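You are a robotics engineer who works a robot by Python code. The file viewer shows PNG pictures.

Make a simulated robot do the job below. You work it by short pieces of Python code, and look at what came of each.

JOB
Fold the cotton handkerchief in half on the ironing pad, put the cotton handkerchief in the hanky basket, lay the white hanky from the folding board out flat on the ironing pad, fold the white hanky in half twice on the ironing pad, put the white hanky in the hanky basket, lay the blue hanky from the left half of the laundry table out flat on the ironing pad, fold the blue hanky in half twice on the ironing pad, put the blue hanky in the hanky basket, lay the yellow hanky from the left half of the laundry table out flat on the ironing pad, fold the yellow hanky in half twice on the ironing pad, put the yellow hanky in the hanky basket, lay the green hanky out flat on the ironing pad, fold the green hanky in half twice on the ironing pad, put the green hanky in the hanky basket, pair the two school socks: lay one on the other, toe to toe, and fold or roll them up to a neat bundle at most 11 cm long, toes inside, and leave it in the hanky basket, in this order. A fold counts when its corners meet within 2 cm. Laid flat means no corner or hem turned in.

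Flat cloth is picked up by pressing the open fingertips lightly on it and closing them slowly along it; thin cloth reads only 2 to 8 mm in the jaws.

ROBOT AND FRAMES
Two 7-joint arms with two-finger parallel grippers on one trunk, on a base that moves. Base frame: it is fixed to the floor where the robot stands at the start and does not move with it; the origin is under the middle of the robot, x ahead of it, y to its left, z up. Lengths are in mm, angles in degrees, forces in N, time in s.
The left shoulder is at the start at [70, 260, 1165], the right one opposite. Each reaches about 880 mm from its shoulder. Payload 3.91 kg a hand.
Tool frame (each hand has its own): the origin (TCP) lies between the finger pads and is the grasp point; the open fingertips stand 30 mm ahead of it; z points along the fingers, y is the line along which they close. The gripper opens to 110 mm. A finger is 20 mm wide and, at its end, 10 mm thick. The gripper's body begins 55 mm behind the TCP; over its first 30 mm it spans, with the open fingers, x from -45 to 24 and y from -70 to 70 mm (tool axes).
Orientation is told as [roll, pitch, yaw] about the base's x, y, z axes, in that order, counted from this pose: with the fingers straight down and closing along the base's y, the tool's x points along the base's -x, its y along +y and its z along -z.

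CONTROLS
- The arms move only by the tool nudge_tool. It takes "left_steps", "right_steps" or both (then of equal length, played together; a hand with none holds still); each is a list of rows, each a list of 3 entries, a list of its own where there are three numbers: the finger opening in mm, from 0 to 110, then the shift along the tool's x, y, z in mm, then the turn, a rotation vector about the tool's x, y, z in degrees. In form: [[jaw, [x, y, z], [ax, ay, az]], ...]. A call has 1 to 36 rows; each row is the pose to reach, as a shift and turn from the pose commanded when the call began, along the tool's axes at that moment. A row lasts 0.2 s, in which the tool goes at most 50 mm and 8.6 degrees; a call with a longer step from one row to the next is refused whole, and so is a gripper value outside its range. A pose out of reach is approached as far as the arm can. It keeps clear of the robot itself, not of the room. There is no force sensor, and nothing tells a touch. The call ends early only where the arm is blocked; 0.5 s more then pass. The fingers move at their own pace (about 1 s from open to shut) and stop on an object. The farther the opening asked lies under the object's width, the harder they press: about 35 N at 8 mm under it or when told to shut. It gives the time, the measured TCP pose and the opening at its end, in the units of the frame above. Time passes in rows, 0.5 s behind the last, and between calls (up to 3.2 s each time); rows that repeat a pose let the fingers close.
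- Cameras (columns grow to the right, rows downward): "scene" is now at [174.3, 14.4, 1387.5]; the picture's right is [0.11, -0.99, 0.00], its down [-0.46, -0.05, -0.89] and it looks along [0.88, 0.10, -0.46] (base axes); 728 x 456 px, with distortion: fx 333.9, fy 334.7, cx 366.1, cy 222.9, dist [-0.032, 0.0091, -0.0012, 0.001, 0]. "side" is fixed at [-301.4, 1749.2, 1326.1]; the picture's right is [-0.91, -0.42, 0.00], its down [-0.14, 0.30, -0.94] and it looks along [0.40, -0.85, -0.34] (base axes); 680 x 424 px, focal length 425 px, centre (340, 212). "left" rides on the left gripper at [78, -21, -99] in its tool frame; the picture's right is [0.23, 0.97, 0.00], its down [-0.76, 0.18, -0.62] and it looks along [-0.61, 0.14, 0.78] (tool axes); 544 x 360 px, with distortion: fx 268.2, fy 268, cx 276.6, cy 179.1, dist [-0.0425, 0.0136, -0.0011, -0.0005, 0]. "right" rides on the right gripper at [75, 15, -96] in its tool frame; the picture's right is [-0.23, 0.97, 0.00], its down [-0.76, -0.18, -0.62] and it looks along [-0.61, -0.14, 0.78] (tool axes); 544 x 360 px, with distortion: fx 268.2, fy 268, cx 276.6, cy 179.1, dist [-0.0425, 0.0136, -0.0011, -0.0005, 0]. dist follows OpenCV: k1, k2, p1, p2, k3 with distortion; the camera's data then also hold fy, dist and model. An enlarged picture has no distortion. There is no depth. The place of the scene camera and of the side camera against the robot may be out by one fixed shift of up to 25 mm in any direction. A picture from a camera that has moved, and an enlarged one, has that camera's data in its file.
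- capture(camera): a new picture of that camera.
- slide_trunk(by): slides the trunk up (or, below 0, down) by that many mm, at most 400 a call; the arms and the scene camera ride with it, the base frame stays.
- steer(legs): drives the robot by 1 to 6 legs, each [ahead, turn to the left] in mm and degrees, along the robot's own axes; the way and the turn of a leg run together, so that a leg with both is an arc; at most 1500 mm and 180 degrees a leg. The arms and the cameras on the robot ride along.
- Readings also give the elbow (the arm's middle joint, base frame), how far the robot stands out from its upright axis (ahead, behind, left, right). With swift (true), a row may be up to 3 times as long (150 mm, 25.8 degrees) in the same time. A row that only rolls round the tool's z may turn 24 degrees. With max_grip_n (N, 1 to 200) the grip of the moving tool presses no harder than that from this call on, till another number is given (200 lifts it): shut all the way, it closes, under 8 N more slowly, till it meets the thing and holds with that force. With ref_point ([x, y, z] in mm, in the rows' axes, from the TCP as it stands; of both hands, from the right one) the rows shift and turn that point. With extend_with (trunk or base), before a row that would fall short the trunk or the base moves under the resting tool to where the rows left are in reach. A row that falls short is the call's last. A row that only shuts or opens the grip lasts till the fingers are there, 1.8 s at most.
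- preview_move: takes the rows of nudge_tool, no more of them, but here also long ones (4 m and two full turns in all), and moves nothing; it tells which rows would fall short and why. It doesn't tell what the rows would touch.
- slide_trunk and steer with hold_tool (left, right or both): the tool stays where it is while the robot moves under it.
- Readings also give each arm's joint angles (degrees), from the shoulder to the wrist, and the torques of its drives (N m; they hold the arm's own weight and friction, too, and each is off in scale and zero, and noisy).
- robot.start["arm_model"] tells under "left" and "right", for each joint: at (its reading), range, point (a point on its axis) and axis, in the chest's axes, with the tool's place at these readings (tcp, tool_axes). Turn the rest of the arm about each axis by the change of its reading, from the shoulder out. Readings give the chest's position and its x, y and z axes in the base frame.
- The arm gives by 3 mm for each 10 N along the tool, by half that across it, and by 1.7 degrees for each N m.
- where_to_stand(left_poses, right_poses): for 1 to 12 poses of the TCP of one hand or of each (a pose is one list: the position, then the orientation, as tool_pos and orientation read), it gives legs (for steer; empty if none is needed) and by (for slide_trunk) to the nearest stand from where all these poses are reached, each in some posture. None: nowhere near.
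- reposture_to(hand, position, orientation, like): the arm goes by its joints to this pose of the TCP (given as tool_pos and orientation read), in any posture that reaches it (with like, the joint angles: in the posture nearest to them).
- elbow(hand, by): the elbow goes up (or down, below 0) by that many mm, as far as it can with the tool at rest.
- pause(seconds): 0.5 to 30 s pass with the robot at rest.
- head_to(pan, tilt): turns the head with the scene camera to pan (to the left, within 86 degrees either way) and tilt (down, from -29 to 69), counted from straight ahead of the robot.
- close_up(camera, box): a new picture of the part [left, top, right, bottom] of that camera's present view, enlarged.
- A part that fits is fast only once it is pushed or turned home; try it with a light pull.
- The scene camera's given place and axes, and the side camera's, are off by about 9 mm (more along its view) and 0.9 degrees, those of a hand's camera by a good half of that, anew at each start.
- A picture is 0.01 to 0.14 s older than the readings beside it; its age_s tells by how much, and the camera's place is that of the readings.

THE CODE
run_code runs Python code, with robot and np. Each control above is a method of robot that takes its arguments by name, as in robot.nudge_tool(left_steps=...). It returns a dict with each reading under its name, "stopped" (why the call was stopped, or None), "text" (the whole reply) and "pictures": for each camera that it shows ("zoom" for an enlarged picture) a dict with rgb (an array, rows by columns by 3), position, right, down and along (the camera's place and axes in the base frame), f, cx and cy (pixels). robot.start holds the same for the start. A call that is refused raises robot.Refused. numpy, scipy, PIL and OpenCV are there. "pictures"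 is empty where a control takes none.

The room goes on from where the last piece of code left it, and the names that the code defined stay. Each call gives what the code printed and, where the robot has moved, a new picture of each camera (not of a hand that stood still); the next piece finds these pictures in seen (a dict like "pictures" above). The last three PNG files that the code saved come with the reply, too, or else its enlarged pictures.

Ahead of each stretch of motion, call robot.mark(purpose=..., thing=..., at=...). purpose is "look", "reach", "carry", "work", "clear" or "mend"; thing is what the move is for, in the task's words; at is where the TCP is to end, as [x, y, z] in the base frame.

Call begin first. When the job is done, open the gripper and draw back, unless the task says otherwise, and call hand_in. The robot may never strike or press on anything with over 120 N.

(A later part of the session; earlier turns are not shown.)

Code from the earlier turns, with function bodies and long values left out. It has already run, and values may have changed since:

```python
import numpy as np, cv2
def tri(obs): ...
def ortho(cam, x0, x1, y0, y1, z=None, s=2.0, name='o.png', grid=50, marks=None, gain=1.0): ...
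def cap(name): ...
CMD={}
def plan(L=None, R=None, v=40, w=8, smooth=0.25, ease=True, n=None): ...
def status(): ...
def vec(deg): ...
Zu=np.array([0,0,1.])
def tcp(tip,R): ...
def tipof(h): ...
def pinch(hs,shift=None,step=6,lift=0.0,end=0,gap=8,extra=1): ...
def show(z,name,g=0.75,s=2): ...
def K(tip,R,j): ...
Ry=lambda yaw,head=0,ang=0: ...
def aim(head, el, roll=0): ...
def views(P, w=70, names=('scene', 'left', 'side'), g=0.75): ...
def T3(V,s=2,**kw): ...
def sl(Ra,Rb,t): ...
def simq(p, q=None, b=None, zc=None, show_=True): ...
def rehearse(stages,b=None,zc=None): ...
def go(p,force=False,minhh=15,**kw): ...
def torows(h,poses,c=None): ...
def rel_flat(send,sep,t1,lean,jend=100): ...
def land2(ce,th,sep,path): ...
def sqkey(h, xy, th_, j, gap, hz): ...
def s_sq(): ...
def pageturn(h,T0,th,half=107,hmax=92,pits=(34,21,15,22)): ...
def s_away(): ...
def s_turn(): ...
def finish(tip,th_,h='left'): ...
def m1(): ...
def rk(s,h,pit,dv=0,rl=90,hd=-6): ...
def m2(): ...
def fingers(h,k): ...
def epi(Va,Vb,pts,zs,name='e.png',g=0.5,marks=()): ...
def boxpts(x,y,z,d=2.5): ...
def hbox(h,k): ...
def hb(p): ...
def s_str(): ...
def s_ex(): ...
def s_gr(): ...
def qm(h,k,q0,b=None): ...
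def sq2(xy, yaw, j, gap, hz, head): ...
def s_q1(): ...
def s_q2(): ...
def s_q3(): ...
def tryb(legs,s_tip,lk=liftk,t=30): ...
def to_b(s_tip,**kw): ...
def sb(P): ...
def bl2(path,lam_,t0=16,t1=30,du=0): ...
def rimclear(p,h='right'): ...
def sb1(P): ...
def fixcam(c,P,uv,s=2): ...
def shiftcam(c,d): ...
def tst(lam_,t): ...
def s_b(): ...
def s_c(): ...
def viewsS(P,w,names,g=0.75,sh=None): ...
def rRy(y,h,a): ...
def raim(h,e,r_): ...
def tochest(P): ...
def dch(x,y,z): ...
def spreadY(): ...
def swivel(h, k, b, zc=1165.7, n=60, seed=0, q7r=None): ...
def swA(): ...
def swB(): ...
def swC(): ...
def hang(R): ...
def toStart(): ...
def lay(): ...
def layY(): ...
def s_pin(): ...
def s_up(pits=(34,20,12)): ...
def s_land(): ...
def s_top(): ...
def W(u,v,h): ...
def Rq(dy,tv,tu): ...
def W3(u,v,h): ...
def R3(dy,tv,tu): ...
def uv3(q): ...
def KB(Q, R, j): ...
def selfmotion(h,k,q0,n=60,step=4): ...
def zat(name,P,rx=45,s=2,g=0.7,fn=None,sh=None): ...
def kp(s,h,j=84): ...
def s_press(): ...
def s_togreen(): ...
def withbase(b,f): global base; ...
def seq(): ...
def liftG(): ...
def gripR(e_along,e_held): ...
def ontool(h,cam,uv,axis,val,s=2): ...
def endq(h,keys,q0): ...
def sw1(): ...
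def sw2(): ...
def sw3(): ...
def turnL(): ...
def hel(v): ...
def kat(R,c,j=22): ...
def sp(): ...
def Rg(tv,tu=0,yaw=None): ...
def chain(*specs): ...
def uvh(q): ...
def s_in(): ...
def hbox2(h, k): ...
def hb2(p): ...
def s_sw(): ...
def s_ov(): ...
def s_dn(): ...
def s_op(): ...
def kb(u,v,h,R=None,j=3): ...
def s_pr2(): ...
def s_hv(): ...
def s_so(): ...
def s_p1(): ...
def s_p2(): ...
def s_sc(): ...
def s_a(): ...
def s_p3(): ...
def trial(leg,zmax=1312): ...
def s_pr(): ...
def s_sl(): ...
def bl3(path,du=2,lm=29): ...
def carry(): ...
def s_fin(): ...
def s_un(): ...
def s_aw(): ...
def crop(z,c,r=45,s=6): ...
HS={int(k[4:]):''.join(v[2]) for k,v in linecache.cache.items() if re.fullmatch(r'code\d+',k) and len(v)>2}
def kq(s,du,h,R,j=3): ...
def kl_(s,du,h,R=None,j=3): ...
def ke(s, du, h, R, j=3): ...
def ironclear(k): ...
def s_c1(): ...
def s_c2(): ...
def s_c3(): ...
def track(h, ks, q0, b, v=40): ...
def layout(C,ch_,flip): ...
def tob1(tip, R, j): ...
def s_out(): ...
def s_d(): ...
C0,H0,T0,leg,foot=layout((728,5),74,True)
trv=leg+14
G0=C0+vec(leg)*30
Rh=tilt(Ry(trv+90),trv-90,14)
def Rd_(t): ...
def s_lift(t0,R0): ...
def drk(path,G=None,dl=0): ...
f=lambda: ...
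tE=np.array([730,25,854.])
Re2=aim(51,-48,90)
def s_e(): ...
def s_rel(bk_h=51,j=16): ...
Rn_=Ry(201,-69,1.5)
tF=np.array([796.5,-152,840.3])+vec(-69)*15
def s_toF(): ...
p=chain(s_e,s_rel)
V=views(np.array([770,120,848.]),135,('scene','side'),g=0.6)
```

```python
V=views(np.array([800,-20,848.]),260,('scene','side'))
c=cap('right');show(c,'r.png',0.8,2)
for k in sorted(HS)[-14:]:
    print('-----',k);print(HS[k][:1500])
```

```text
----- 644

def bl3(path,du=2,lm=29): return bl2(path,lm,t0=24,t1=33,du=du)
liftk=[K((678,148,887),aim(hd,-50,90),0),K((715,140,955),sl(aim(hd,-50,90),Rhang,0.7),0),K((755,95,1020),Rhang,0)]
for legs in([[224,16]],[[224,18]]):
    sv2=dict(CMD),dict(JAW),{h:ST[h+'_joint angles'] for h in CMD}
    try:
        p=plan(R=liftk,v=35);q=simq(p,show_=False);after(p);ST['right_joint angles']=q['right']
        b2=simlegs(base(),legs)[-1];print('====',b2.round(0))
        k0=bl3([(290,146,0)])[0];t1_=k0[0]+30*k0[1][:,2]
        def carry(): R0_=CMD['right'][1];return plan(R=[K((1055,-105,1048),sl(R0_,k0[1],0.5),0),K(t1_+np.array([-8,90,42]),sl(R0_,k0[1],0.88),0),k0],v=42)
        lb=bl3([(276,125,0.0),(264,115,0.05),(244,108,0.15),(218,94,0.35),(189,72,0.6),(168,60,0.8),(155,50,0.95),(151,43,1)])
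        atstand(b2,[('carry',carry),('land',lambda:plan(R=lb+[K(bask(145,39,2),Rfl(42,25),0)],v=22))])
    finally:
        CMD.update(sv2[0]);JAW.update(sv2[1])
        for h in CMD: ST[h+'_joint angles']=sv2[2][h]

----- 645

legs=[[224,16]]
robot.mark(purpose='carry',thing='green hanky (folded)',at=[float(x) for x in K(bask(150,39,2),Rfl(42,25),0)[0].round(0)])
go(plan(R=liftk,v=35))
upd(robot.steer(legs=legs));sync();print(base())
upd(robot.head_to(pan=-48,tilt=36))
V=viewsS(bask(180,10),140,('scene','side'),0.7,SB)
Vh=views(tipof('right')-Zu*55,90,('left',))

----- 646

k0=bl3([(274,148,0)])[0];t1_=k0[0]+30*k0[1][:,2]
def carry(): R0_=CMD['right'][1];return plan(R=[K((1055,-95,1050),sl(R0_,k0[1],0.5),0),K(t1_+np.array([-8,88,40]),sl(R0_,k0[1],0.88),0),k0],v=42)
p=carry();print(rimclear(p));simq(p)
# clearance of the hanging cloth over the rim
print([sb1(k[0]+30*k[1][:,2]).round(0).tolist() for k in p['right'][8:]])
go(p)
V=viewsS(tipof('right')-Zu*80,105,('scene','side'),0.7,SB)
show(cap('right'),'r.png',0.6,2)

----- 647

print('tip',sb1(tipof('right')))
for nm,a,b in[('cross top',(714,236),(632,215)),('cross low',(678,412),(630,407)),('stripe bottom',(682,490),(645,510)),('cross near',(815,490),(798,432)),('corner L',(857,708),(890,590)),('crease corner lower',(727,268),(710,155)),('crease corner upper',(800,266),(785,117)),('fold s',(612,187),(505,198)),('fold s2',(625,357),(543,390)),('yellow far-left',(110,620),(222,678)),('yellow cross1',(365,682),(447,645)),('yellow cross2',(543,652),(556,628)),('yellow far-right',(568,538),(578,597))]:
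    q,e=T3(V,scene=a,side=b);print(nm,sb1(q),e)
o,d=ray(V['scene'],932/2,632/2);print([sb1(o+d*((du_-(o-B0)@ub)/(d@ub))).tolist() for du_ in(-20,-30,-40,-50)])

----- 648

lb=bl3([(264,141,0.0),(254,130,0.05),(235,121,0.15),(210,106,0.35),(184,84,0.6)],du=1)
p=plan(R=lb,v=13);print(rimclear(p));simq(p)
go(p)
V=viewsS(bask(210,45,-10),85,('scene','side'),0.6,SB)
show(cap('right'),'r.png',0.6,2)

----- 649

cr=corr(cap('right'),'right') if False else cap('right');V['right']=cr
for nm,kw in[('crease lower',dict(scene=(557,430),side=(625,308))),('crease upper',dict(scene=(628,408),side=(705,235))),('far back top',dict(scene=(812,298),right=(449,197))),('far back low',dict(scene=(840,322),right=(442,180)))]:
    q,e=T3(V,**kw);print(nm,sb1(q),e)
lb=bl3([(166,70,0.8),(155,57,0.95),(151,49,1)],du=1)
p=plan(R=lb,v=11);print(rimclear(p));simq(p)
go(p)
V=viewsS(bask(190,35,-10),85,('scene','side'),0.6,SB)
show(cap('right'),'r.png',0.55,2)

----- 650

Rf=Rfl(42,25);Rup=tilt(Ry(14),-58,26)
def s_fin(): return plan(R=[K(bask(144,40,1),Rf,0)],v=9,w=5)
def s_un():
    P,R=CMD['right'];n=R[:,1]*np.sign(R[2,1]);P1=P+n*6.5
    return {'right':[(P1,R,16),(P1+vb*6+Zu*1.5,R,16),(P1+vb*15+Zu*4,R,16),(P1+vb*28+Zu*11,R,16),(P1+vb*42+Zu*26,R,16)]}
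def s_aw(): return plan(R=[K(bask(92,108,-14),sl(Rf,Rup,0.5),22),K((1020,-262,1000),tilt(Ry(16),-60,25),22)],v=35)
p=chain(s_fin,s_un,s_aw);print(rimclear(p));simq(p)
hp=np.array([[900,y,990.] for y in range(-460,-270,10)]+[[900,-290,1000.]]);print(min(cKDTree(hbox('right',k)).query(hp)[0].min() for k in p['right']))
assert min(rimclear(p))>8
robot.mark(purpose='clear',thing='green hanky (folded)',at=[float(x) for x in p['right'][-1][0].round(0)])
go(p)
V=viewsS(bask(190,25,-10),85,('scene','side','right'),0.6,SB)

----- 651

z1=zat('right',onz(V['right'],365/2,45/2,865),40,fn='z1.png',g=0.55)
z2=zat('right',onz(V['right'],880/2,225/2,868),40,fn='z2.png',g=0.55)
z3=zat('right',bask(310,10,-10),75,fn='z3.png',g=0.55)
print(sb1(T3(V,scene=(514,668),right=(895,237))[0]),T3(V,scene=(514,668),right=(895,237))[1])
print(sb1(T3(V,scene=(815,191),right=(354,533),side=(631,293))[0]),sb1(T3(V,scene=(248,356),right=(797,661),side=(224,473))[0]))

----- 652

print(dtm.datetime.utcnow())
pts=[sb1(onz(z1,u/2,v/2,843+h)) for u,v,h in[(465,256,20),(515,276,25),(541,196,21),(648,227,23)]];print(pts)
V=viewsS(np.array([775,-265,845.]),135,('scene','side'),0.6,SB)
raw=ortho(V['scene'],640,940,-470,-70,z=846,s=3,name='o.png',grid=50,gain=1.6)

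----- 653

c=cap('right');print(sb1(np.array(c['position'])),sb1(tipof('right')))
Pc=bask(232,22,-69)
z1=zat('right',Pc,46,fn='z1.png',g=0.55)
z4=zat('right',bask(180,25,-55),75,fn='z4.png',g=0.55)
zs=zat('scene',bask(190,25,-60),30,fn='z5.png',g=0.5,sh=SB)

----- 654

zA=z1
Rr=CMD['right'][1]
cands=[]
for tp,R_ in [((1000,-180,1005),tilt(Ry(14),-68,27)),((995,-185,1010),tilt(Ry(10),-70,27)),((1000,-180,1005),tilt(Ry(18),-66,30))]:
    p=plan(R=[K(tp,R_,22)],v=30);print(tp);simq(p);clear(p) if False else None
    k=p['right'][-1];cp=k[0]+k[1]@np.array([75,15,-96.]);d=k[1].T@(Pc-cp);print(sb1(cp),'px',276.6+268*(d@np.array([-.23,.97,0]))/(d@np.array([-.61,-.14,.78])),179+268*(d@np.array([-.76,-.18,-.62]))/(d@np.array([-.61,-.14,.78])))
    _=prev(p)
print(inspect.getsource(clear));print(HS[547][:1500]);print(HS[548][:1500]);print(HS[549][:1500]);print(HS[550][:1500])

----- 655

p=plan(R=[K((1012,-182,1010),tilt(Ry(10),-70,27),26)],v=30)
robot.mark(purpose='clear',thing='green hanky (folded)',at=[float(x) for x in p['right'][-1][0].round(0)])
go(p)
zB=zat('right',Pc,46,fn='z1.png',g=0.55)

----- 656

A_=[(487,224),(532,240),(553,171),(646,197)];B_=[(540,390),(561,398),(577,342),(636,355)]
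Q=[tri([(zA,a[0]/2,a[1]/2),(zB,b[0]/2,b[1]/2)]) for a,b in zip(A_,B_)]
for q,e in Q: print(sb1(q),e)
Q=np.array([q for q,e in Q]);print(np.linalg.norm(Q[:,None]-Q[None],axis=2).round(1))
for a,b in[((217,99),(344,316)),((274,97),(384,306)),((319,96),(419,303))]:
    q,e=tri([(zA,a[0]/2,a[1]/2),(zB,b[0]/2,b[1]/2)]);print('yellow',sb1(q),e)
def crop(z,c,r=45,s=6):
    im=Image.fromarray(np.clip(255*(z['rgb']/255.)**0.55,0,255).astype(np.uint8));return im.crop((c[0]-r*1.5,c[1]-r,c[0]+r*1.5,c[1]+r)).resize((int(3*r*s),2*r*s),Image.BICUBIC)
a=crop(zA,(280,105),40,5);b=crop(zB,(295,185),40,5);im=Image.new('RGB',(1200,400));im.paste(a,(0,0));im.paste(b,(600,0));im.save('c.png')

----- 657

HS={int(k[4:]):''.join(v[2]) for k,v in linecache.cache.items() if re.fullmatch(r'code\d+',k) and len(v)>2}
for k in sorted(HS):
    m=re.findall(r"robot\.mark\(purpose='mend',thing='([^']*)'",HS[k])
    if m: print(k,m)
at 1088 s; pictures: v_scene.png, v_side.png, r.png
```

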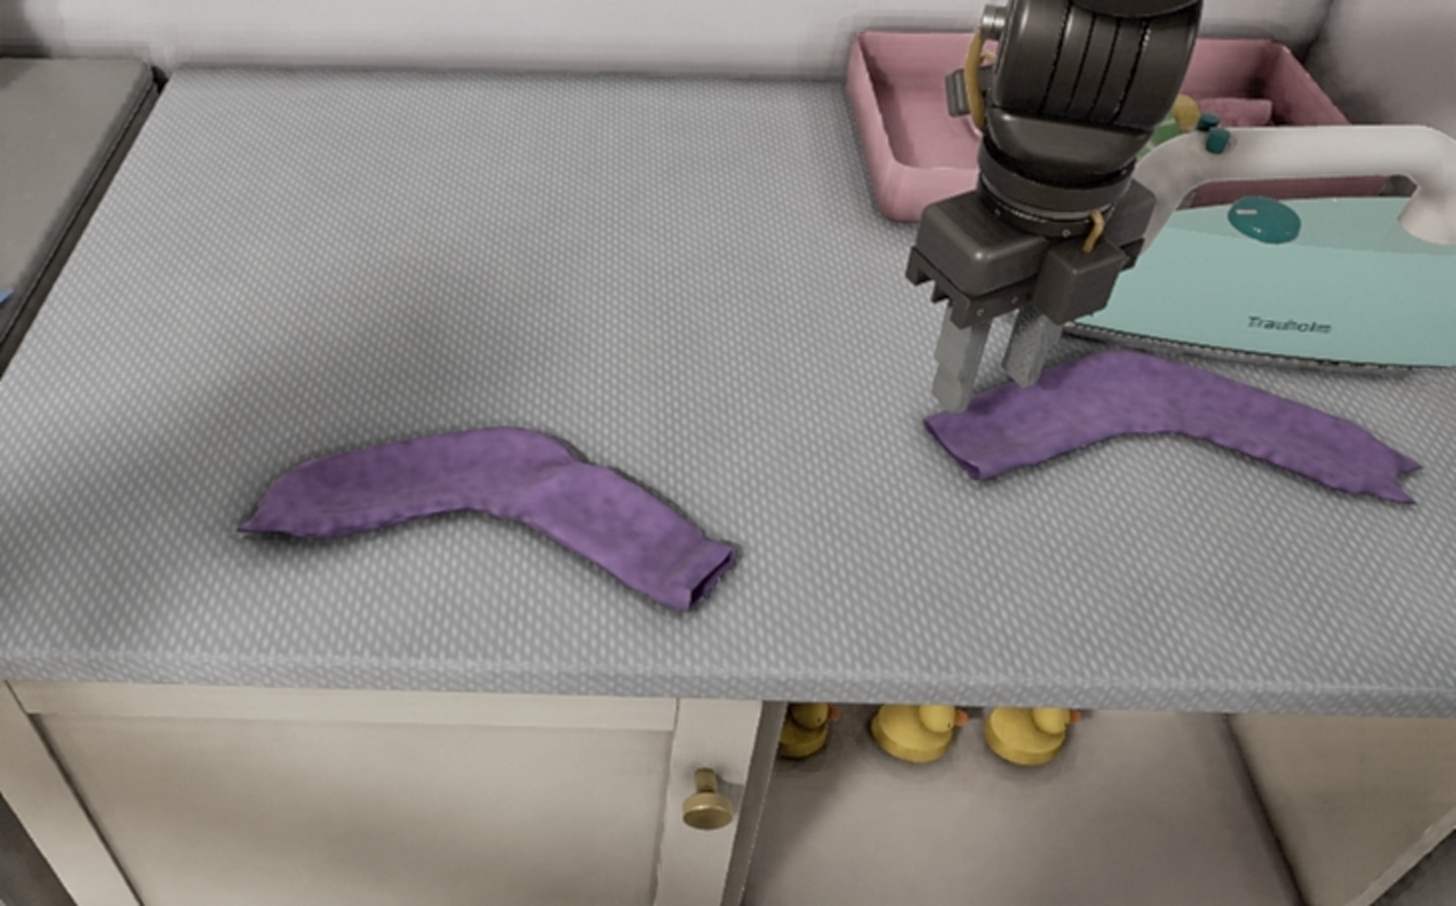

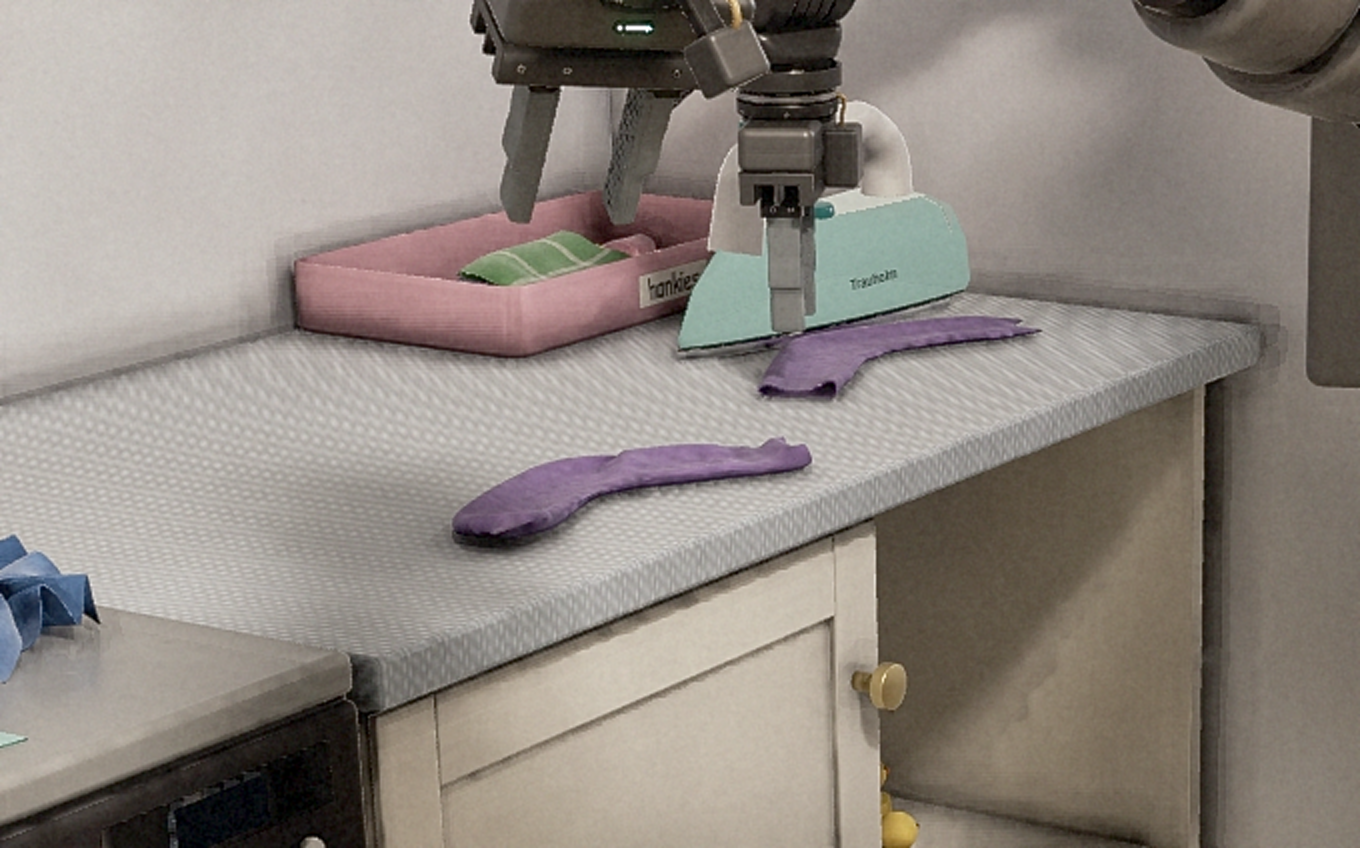

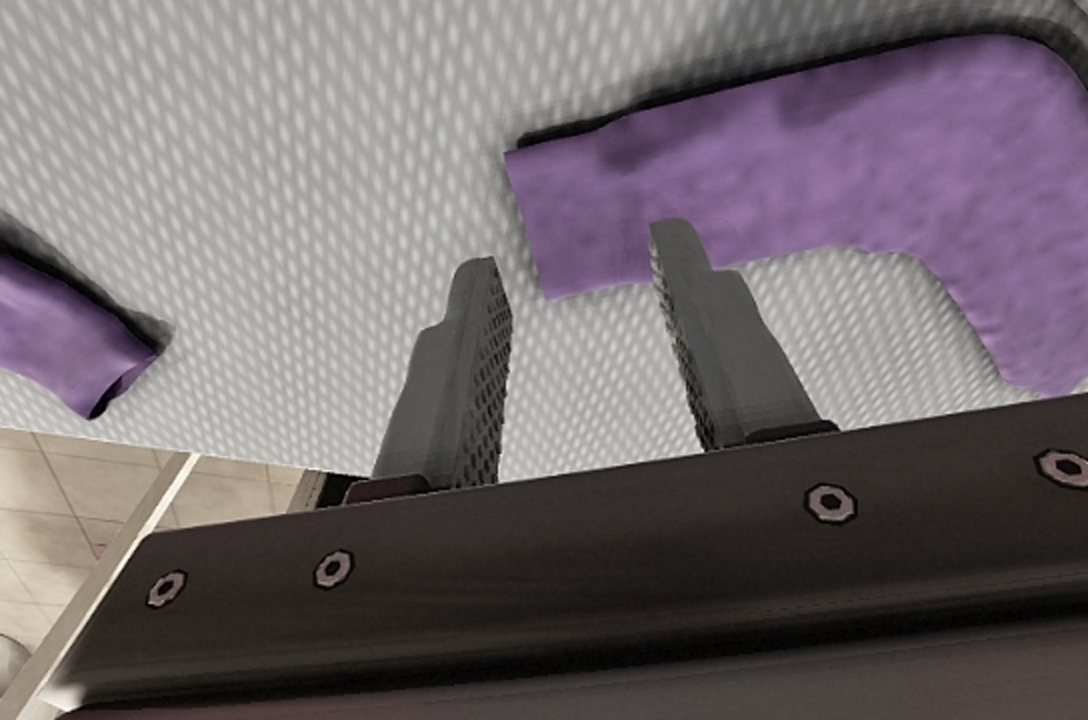

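```python
def s_d(): return plan(R=[K(tF+Zu*10,Rn_,38),K(tF,Rn_,38)],v=22)
p=chain(s_d,lambda:{'right':[K(tF,Rn_,38)]},lambda:pinch(['right'],step=6))
simq(p);print(len(p['right']),min(ironclear(k) for k in p['right']))
robot.mark(purpose='reach',thing='school sock (the far one), by its cuff',at=[float(x) for x in tcp(tF,Rn_).round(0)])
go(p)
V=views(tF+Zu*8,55,('scene','side','right'),g=0.55)
```

```text
right margin [57, 69, 19, 43, 16, 105, 128] err 0.3
13 31.7
right {'wall': 125, 'back': 315, 'shelf': 251, 'top': 79, 'err': 0} end q [ 108.   46. -128.  100.  -65.    7.  -44.] elbow [ 668. -330. 1233.]
13 rows; every row is in reach
left [ 579.3  414.3 1085.7] [5.7, -29.6, -40.8] gap 38.2 err [-1.1 -0.4  0.6] 0.1 q [117, 53, -88, 134, -71, 8, 122] tq [17.48, -4.21, 7.18, -2.12] elb [337.0, 675.0, 1277.0]
right [ 800.9 -165.6  872.3] [1.8, 0.2, -159.0] gap 3.4 err [-0.7 -0.3  2. ] 0.4 q [108, 46, -127, 100, -66, 7, -44] tq [18.53, -4.75, 5.8, -1.57] elb [667.0, -331.0, 1233.0]
t 1092.5 chest [198.4, 72.7, 1163.1]
at 1093 s; pictures: scene, right, side, v_scene.png, v_side.png, v_right.png
```

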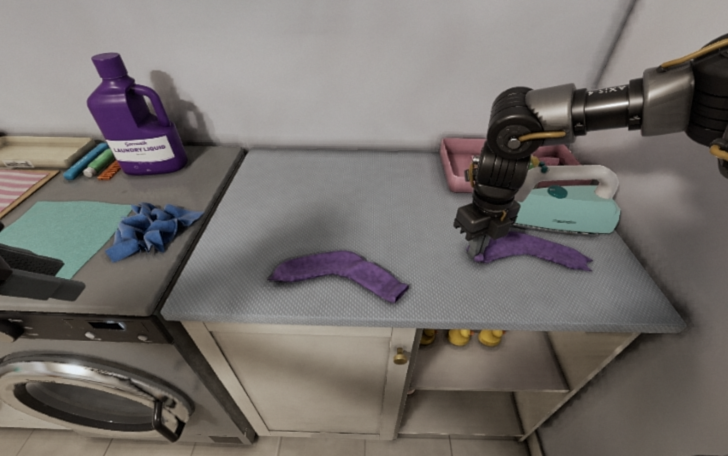

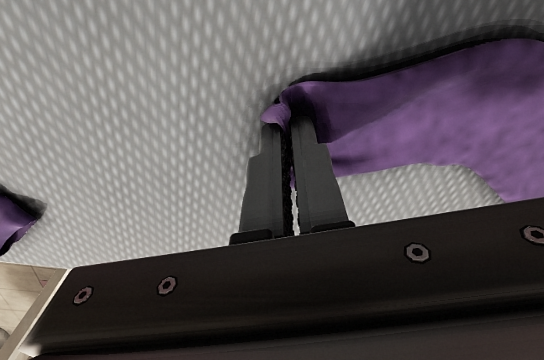

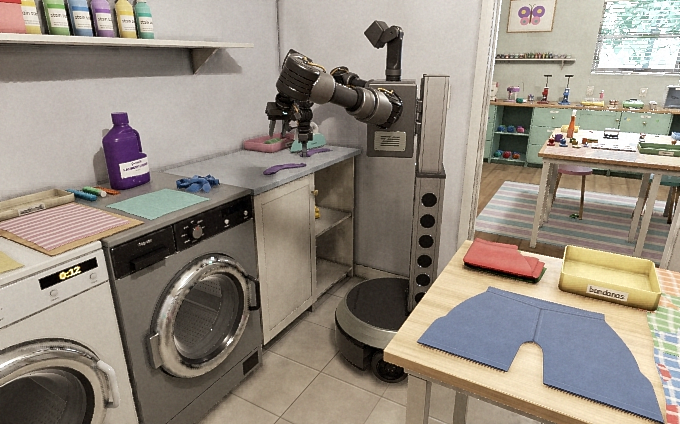

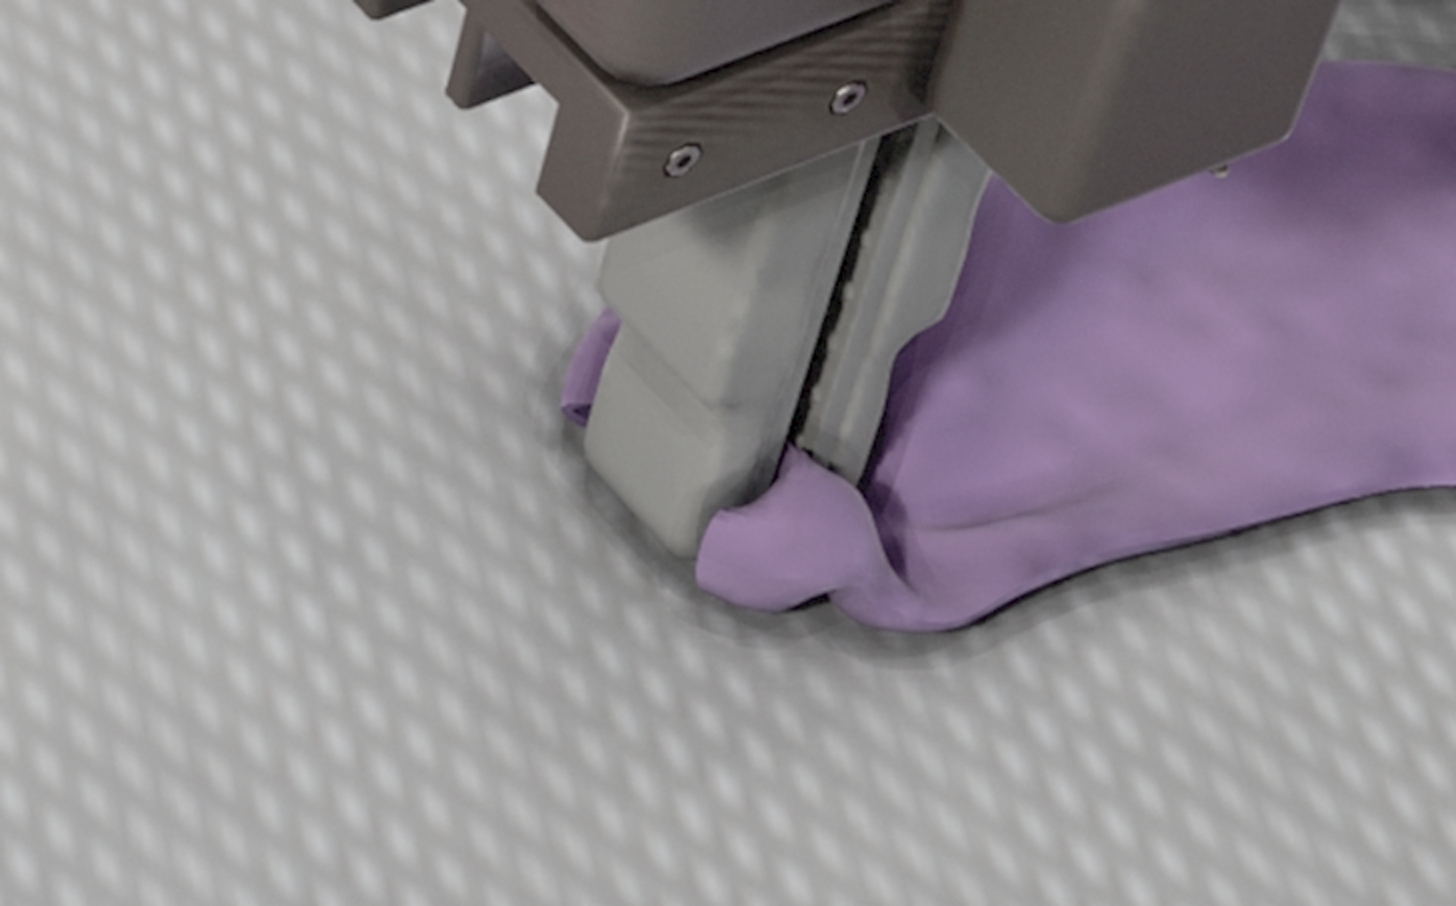

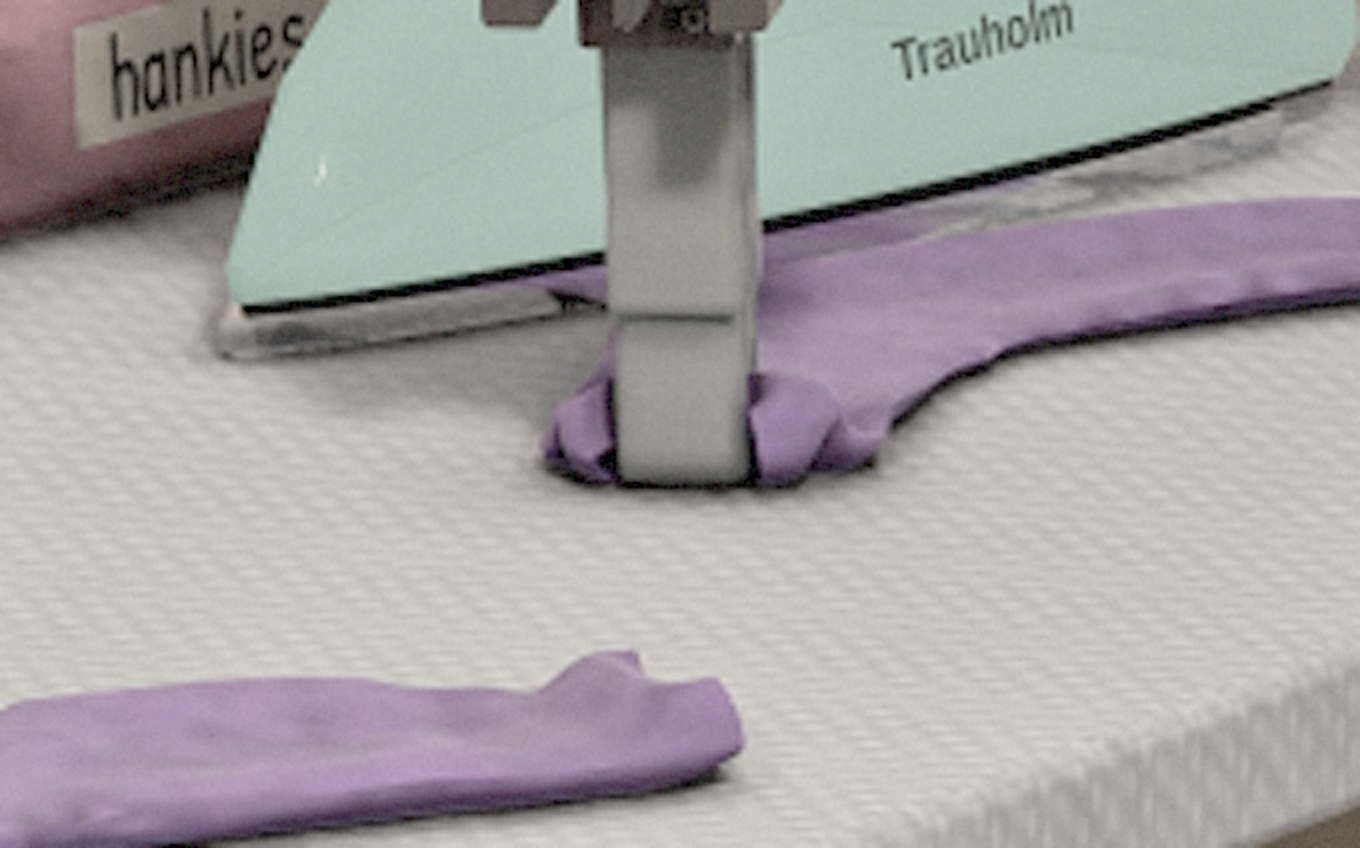

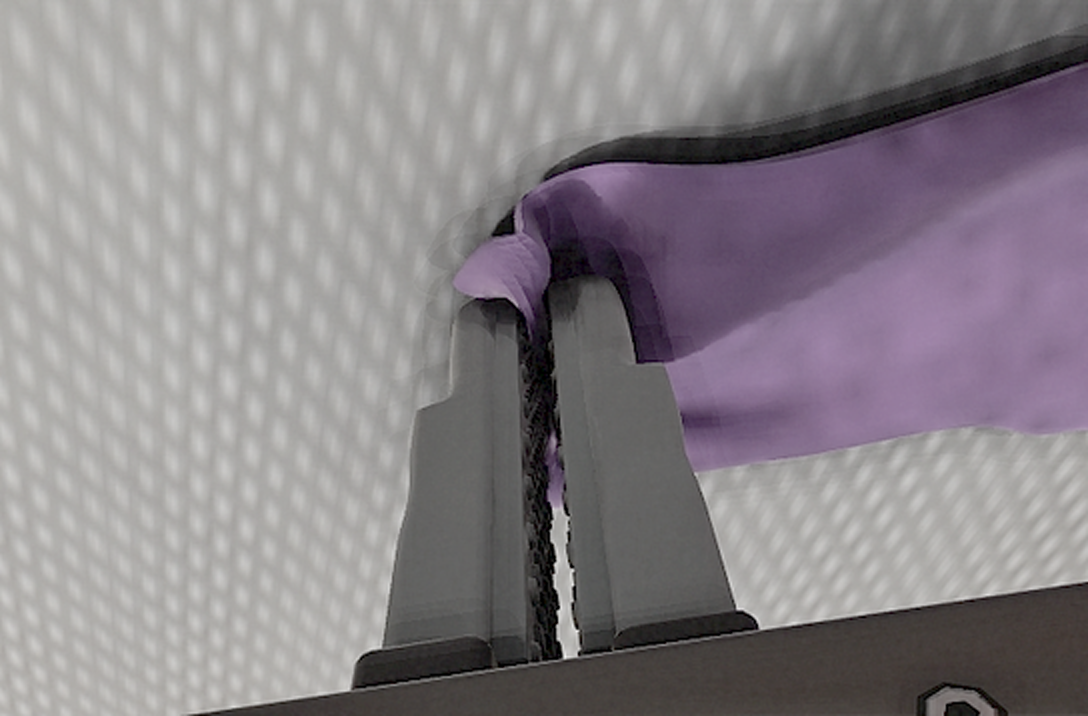

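```python
f=lambda:s_lift(tF,Rn_)
rehearse([('lift',f)]);p=f();print(min(ironclear(k) for k in p['right']))
robot.mark(purpose='carry',thing='school sock (the far one) onto the other, toe to toe',at=[float(x) for x in tcp((730,25,862),aim(51,-48,90)).round(0)])
go(p)
V=views(tipof('right')-Zu*135,150,('scene','side','left'),g=0.6)
```

```text
lift 16 rows, hh 253
right {'wall': 129, 'back': 317, 'shelf': 170, 'top': 98, 'err': 0} end q [ 122.  -11. -118.   46.  -78.   30.   12.] elbow [ 616.   21. 1346.]
   right margin [43, 12, 21, 41, 5, 85, 129] err 0.4
42.1
right {'wall': 129, 'back': 317, 'shelf': 170, 'top': 98, 'err': 0} end q [ 122.  -11. -118.   46.  -78.   30.   12.] elbow [ 616.   21. 1346.]
16 rows; every row is in reach
left [ 579.5  414.1 1085.7] [5.7, -29.6, -40.8] gap 38.2 err [-0.9 -0.6  0.6] 0.1 q [117, 53, -88, 134, -71, 8, 122] tq [15.5, -3.57, 7.42, -2.64] elb [337.0, 675.0, 1277.0]
right [ 847.   224.5 1137.6] [-12.8, 13.8, 148.5] gap 3.4 err [-1.2 -0.9  1.1] 0.5 q [125, -10, -124, 53, -71, 34, 19] tq [22.59, 4.47, 2.56, -5.84] elb [611.0, 13.0, 1360.9]
t 1096.2 chest [198.6, 72.5, 1162.8]
at 1100 s; pictures: scene, right, side, v_scene.png, v_side.png, v_left.png
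```

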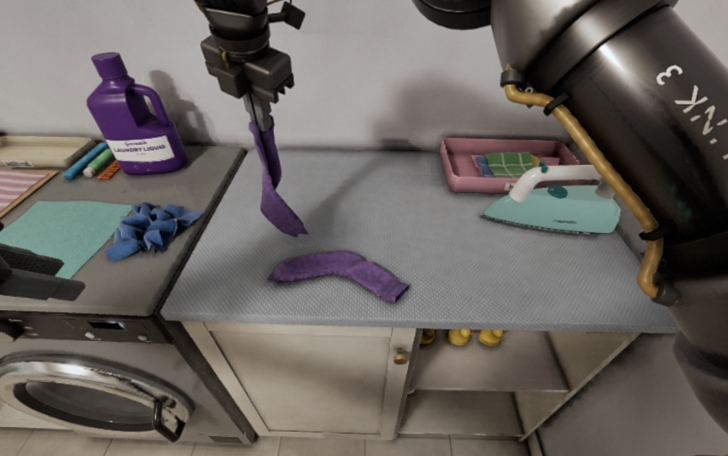

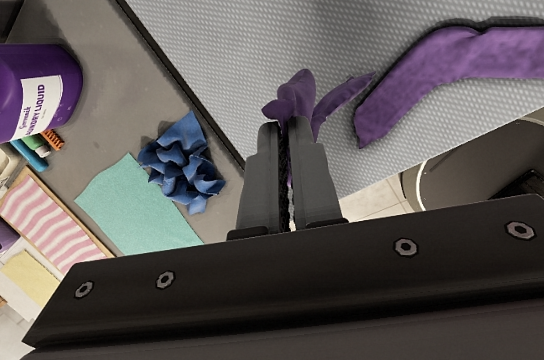

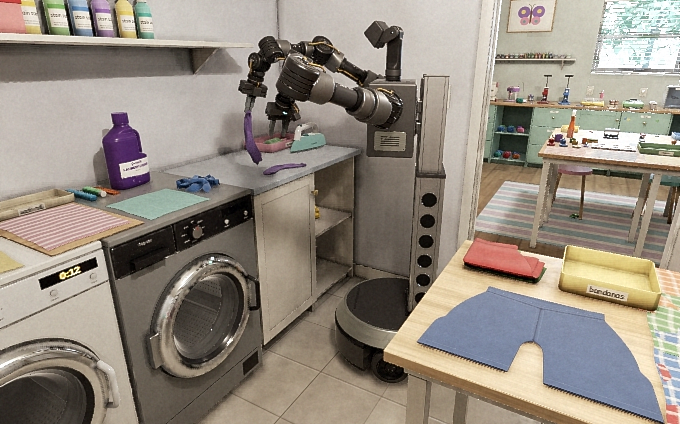

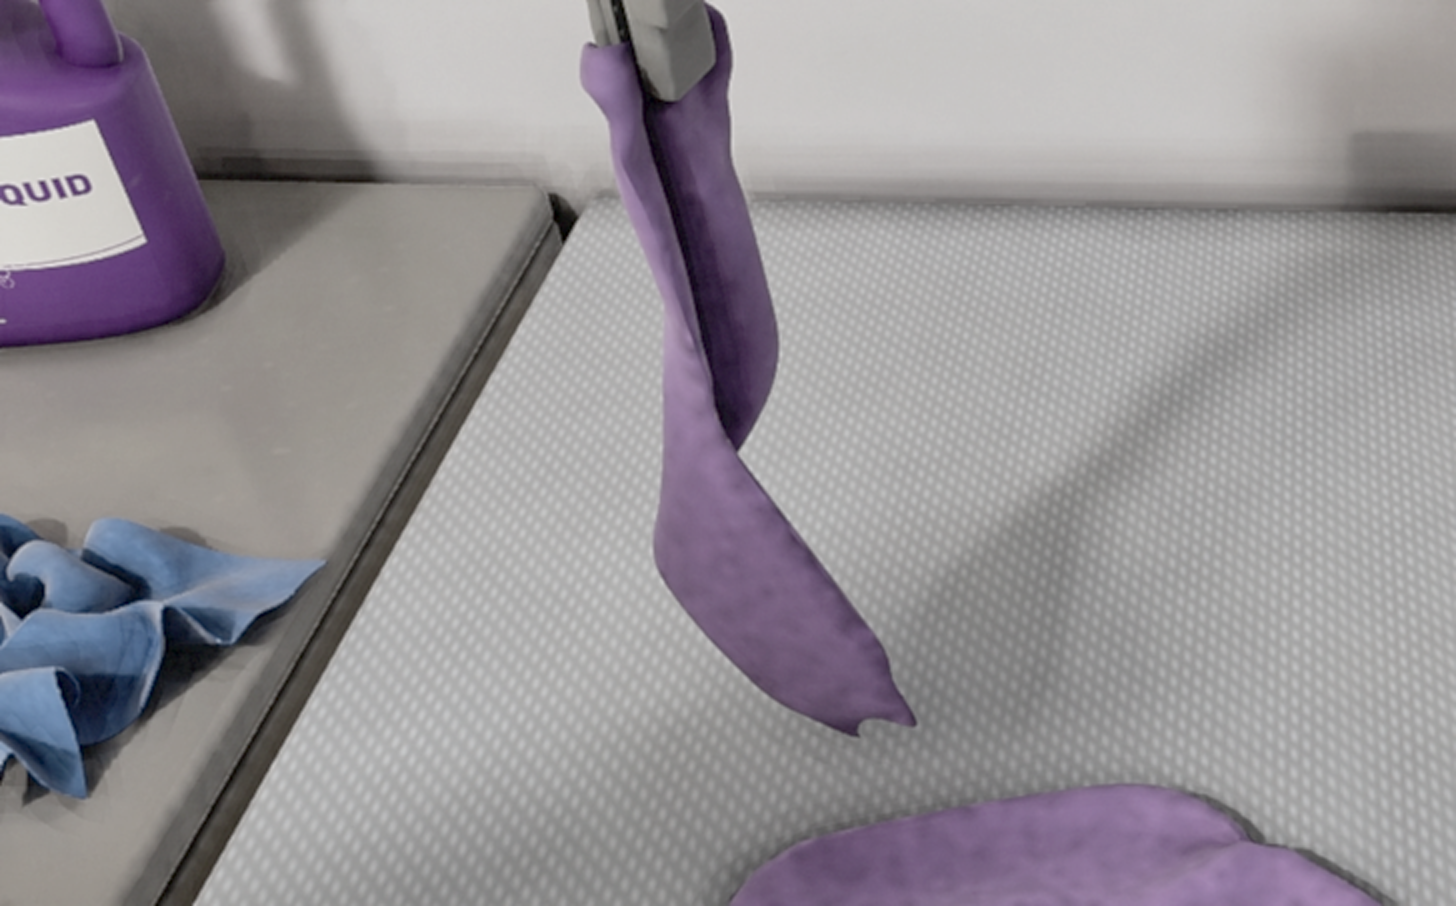

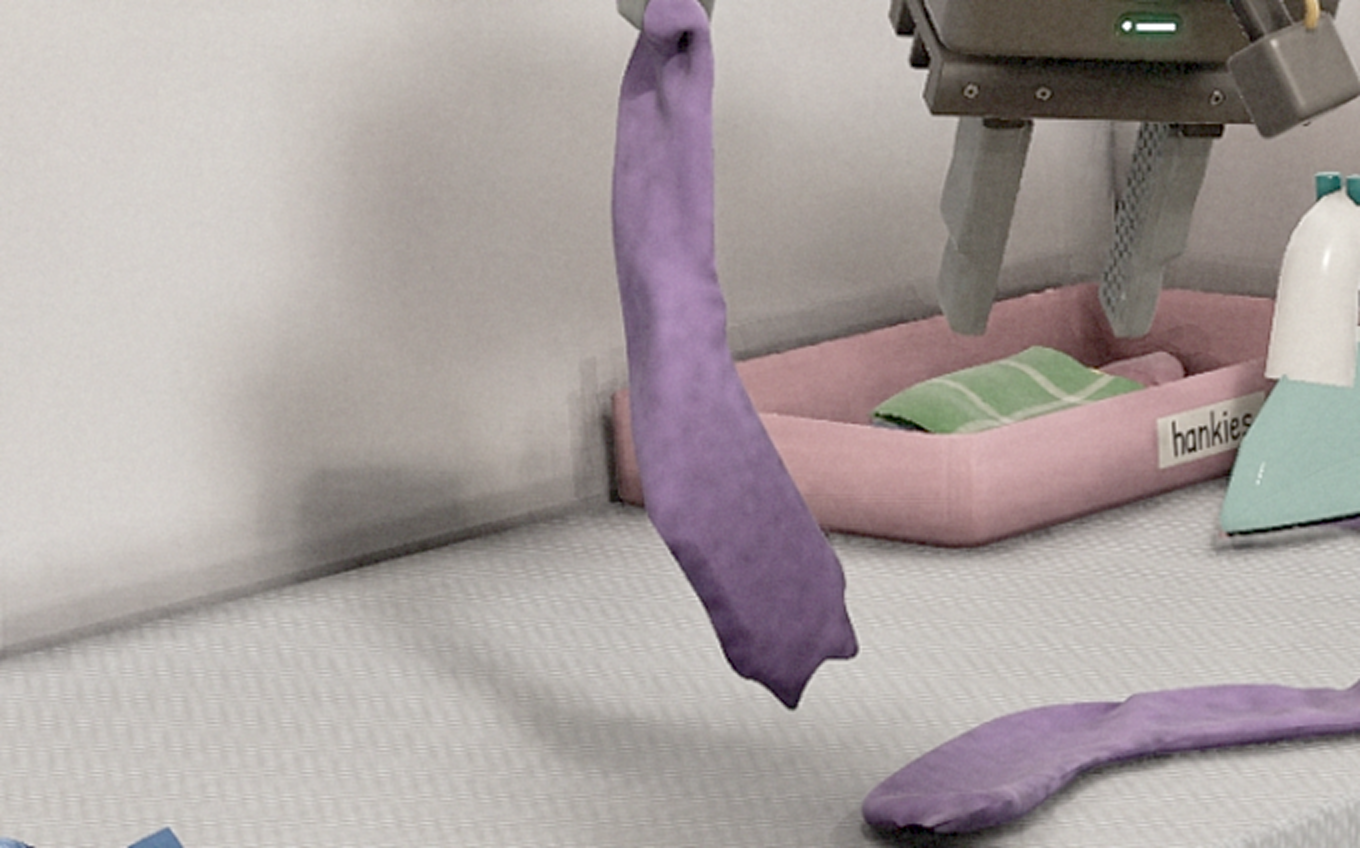

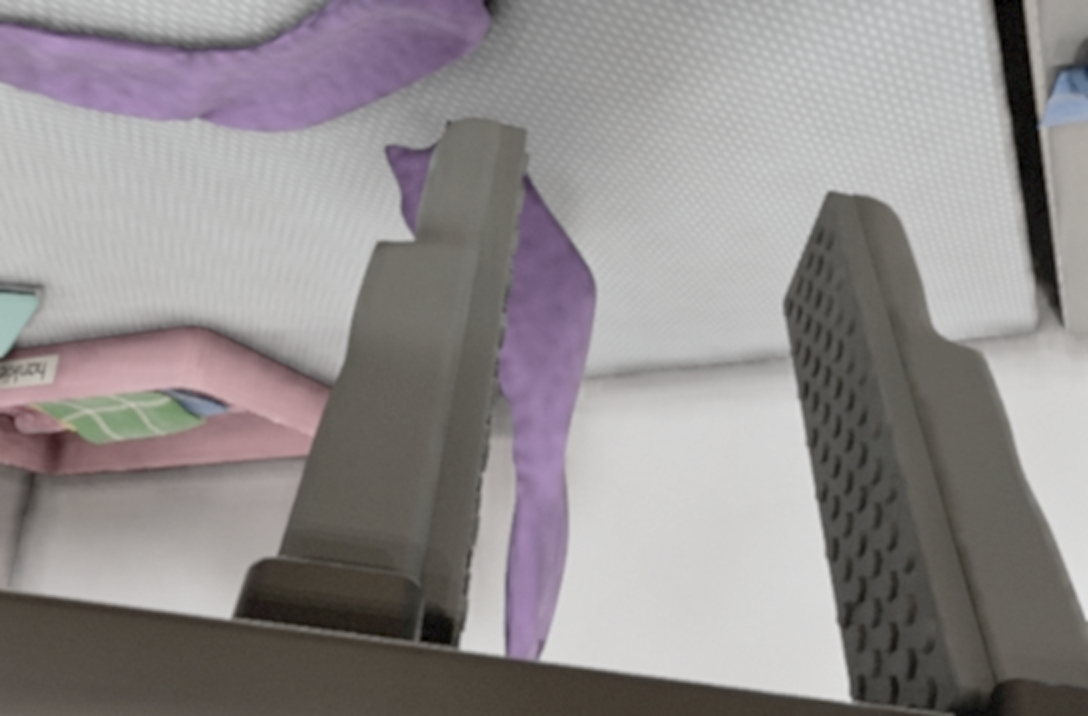

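```python
V=views(tipof('right')-Zu*135,150,('scene','side'),g=0.6)
V['right']=cap('right')
Zr=views(tipof('right')-Zu*200,130,('right',),g=0.6)
print(tipof('right'))
```

```text
[ 857.4480227   227.26303101 1108.        ]
at 1106 s; pictures: v_scene.png, v_side.png, v_right.png
```

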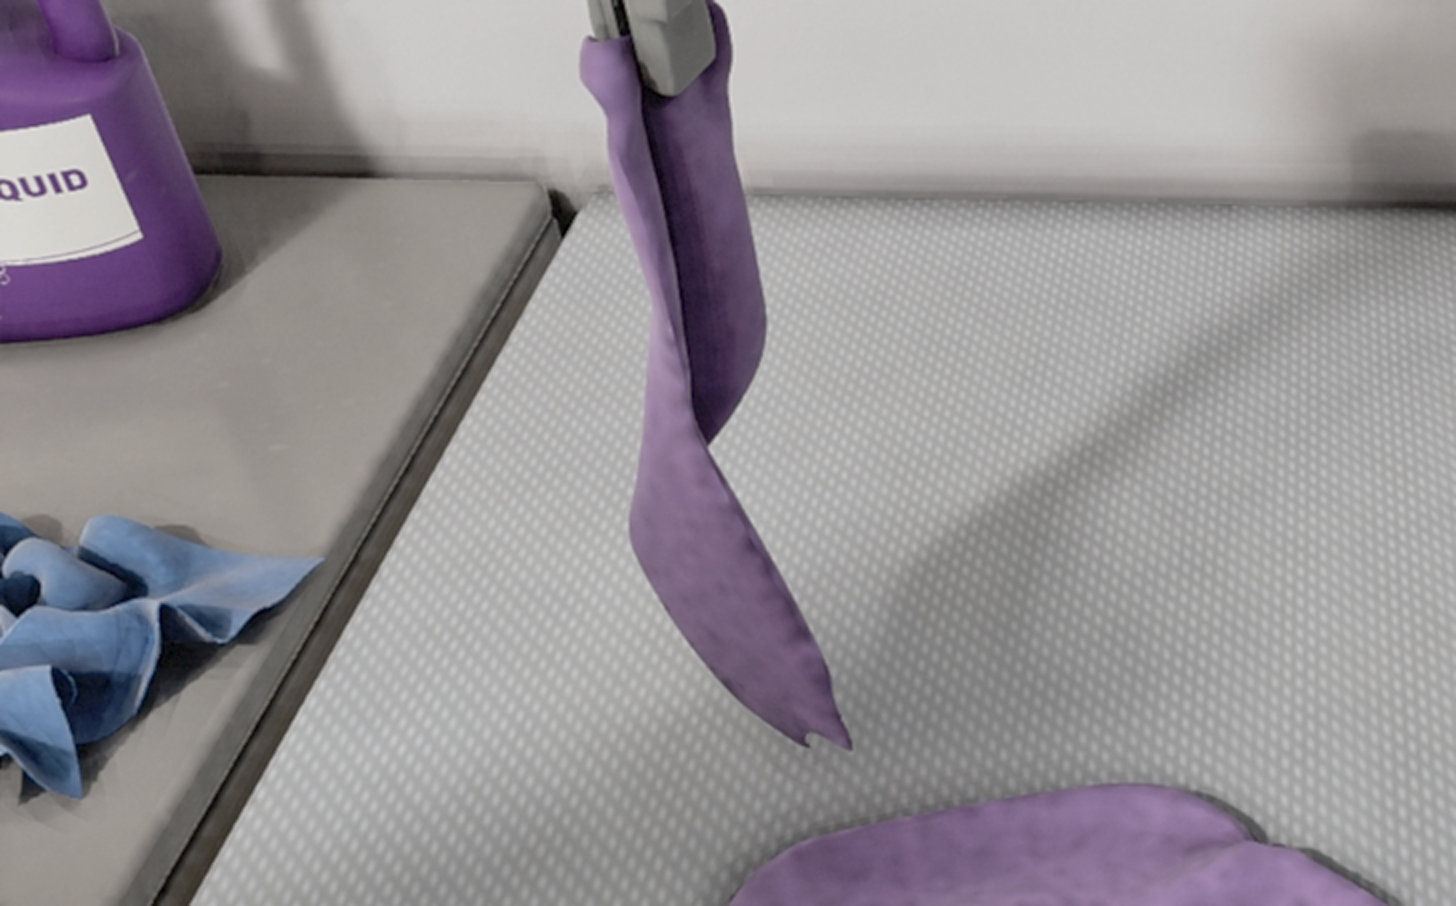

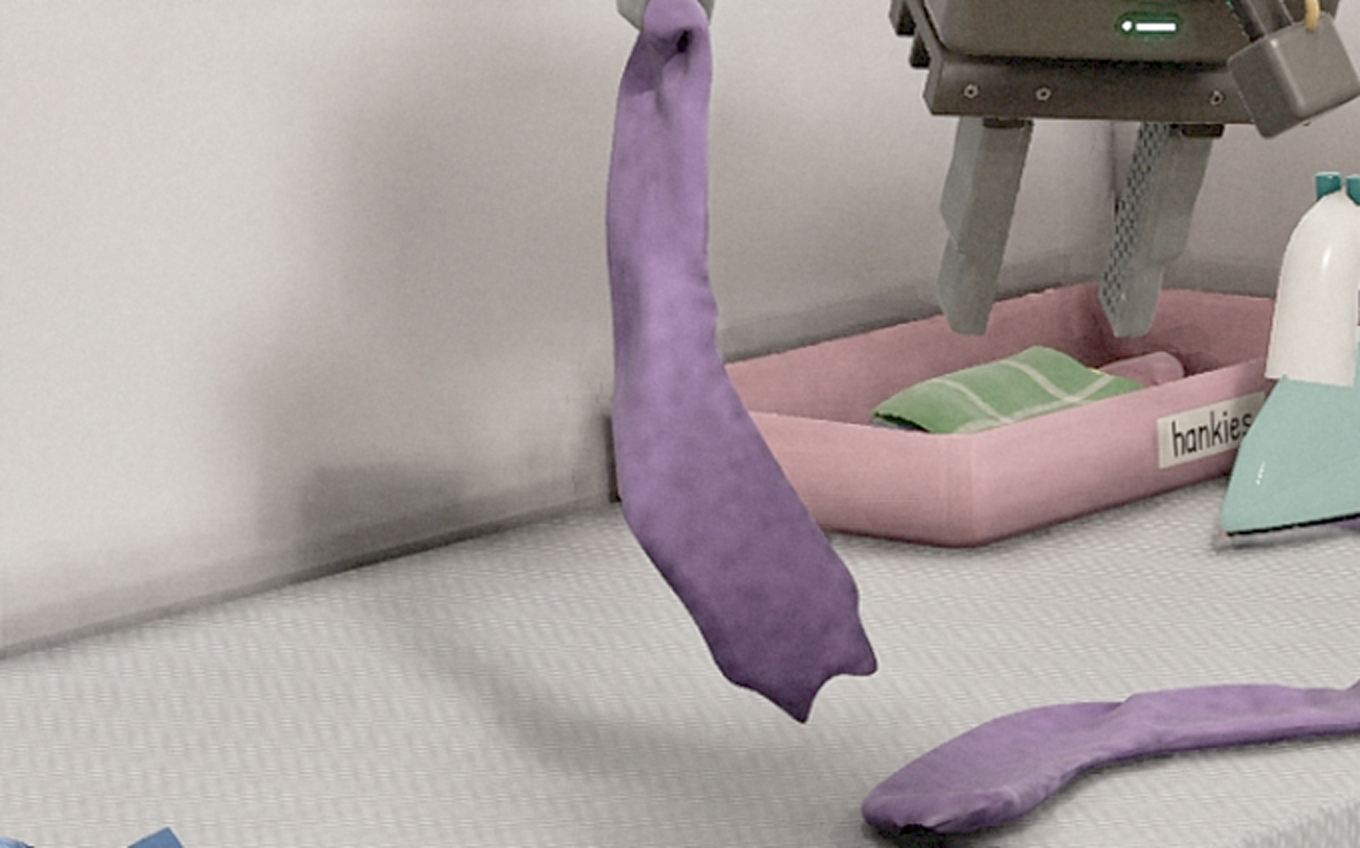

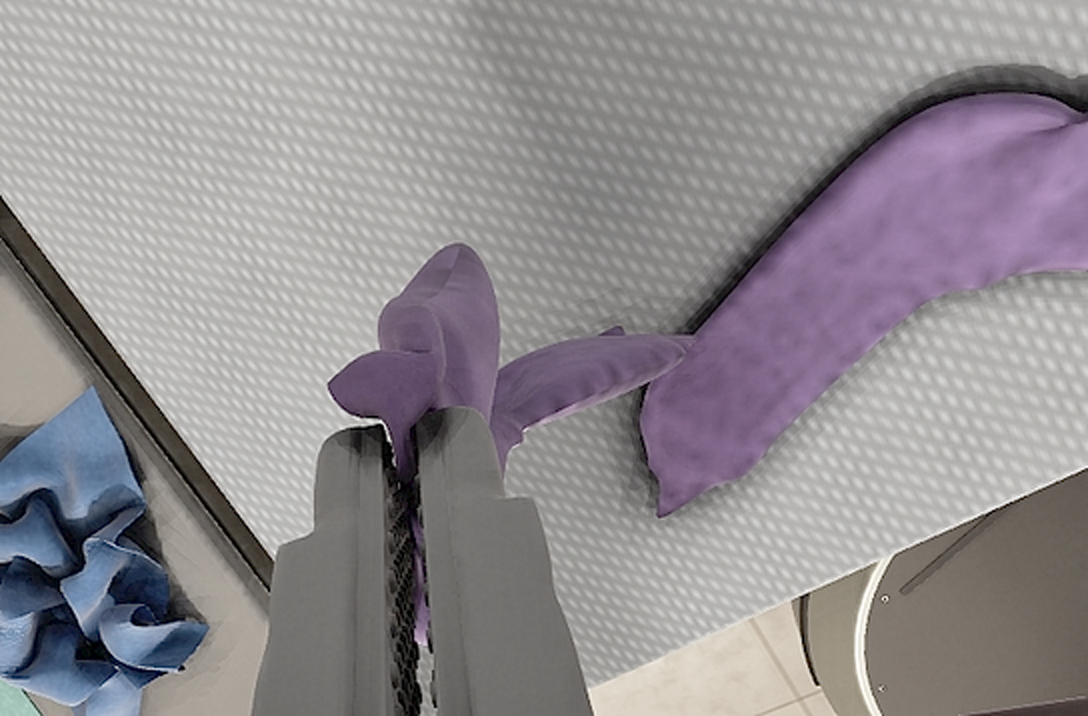

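```python
Q={}
for nm,kw in[('horn low',dict(scene=(808,746),side=(803,721))),('horn up',dict(scene=(851,749),side=(875,670))),('sole kink',dict(scene=(631,525),side=(622,508))),('instep',dict(scene=(690,400),side=(717,340))),('toe sole',dict(scene=(742,698),side=(728,682))),('toe top',dict(scene=(828,672),side=(853,575)))]:
    q,e=T3(V,**kw);Q[nm]=q;print(nm,q.round(0),e)
print(tri([(V['scene'],766/2,320/2),(Zr['right'],460/2,244/2)]))
P=np.array(list(Q.values()));c=P.mean(0);u,s_,vt=np.linalg.svd(P-c);print('normal',vt[2],np.degrees(np.arctan2(vt[2][1],vt[2][0])),s_)
print(Rh.round(2),trv,leg,G0)
```

```text
horn low [825. 217. 873.] [0.9, 0.9]
horn up [807. 198. 889.] [0.8, 0.8]
sole kink [855. 267. 952.] [3.6, 3.6]
instep [ 839.  234. 1008.] [0.3, 0.3]
toe sole [837. 239. 888.] [3.2, 3.2]
toe top [810. 202. 922.] [1.6, 1.6]
(array([ 883.4,  218.1, 1007. ]), [1.1, 1.1])
normal [-0.82445685  0.5655821   0.01969235] 145.54965559445878 [119.29439538  59.92540185   4.79723298]
[[ 0.85 -0.48  0.21]
 [-0.46 -0.88 -0.12]
 [ 0.24 -0.   -0.97]] 61.4 47.4 [748.30627909  27.08291261 840.        ]
at 1106 s; pictures: none, as the robot has not moved
```

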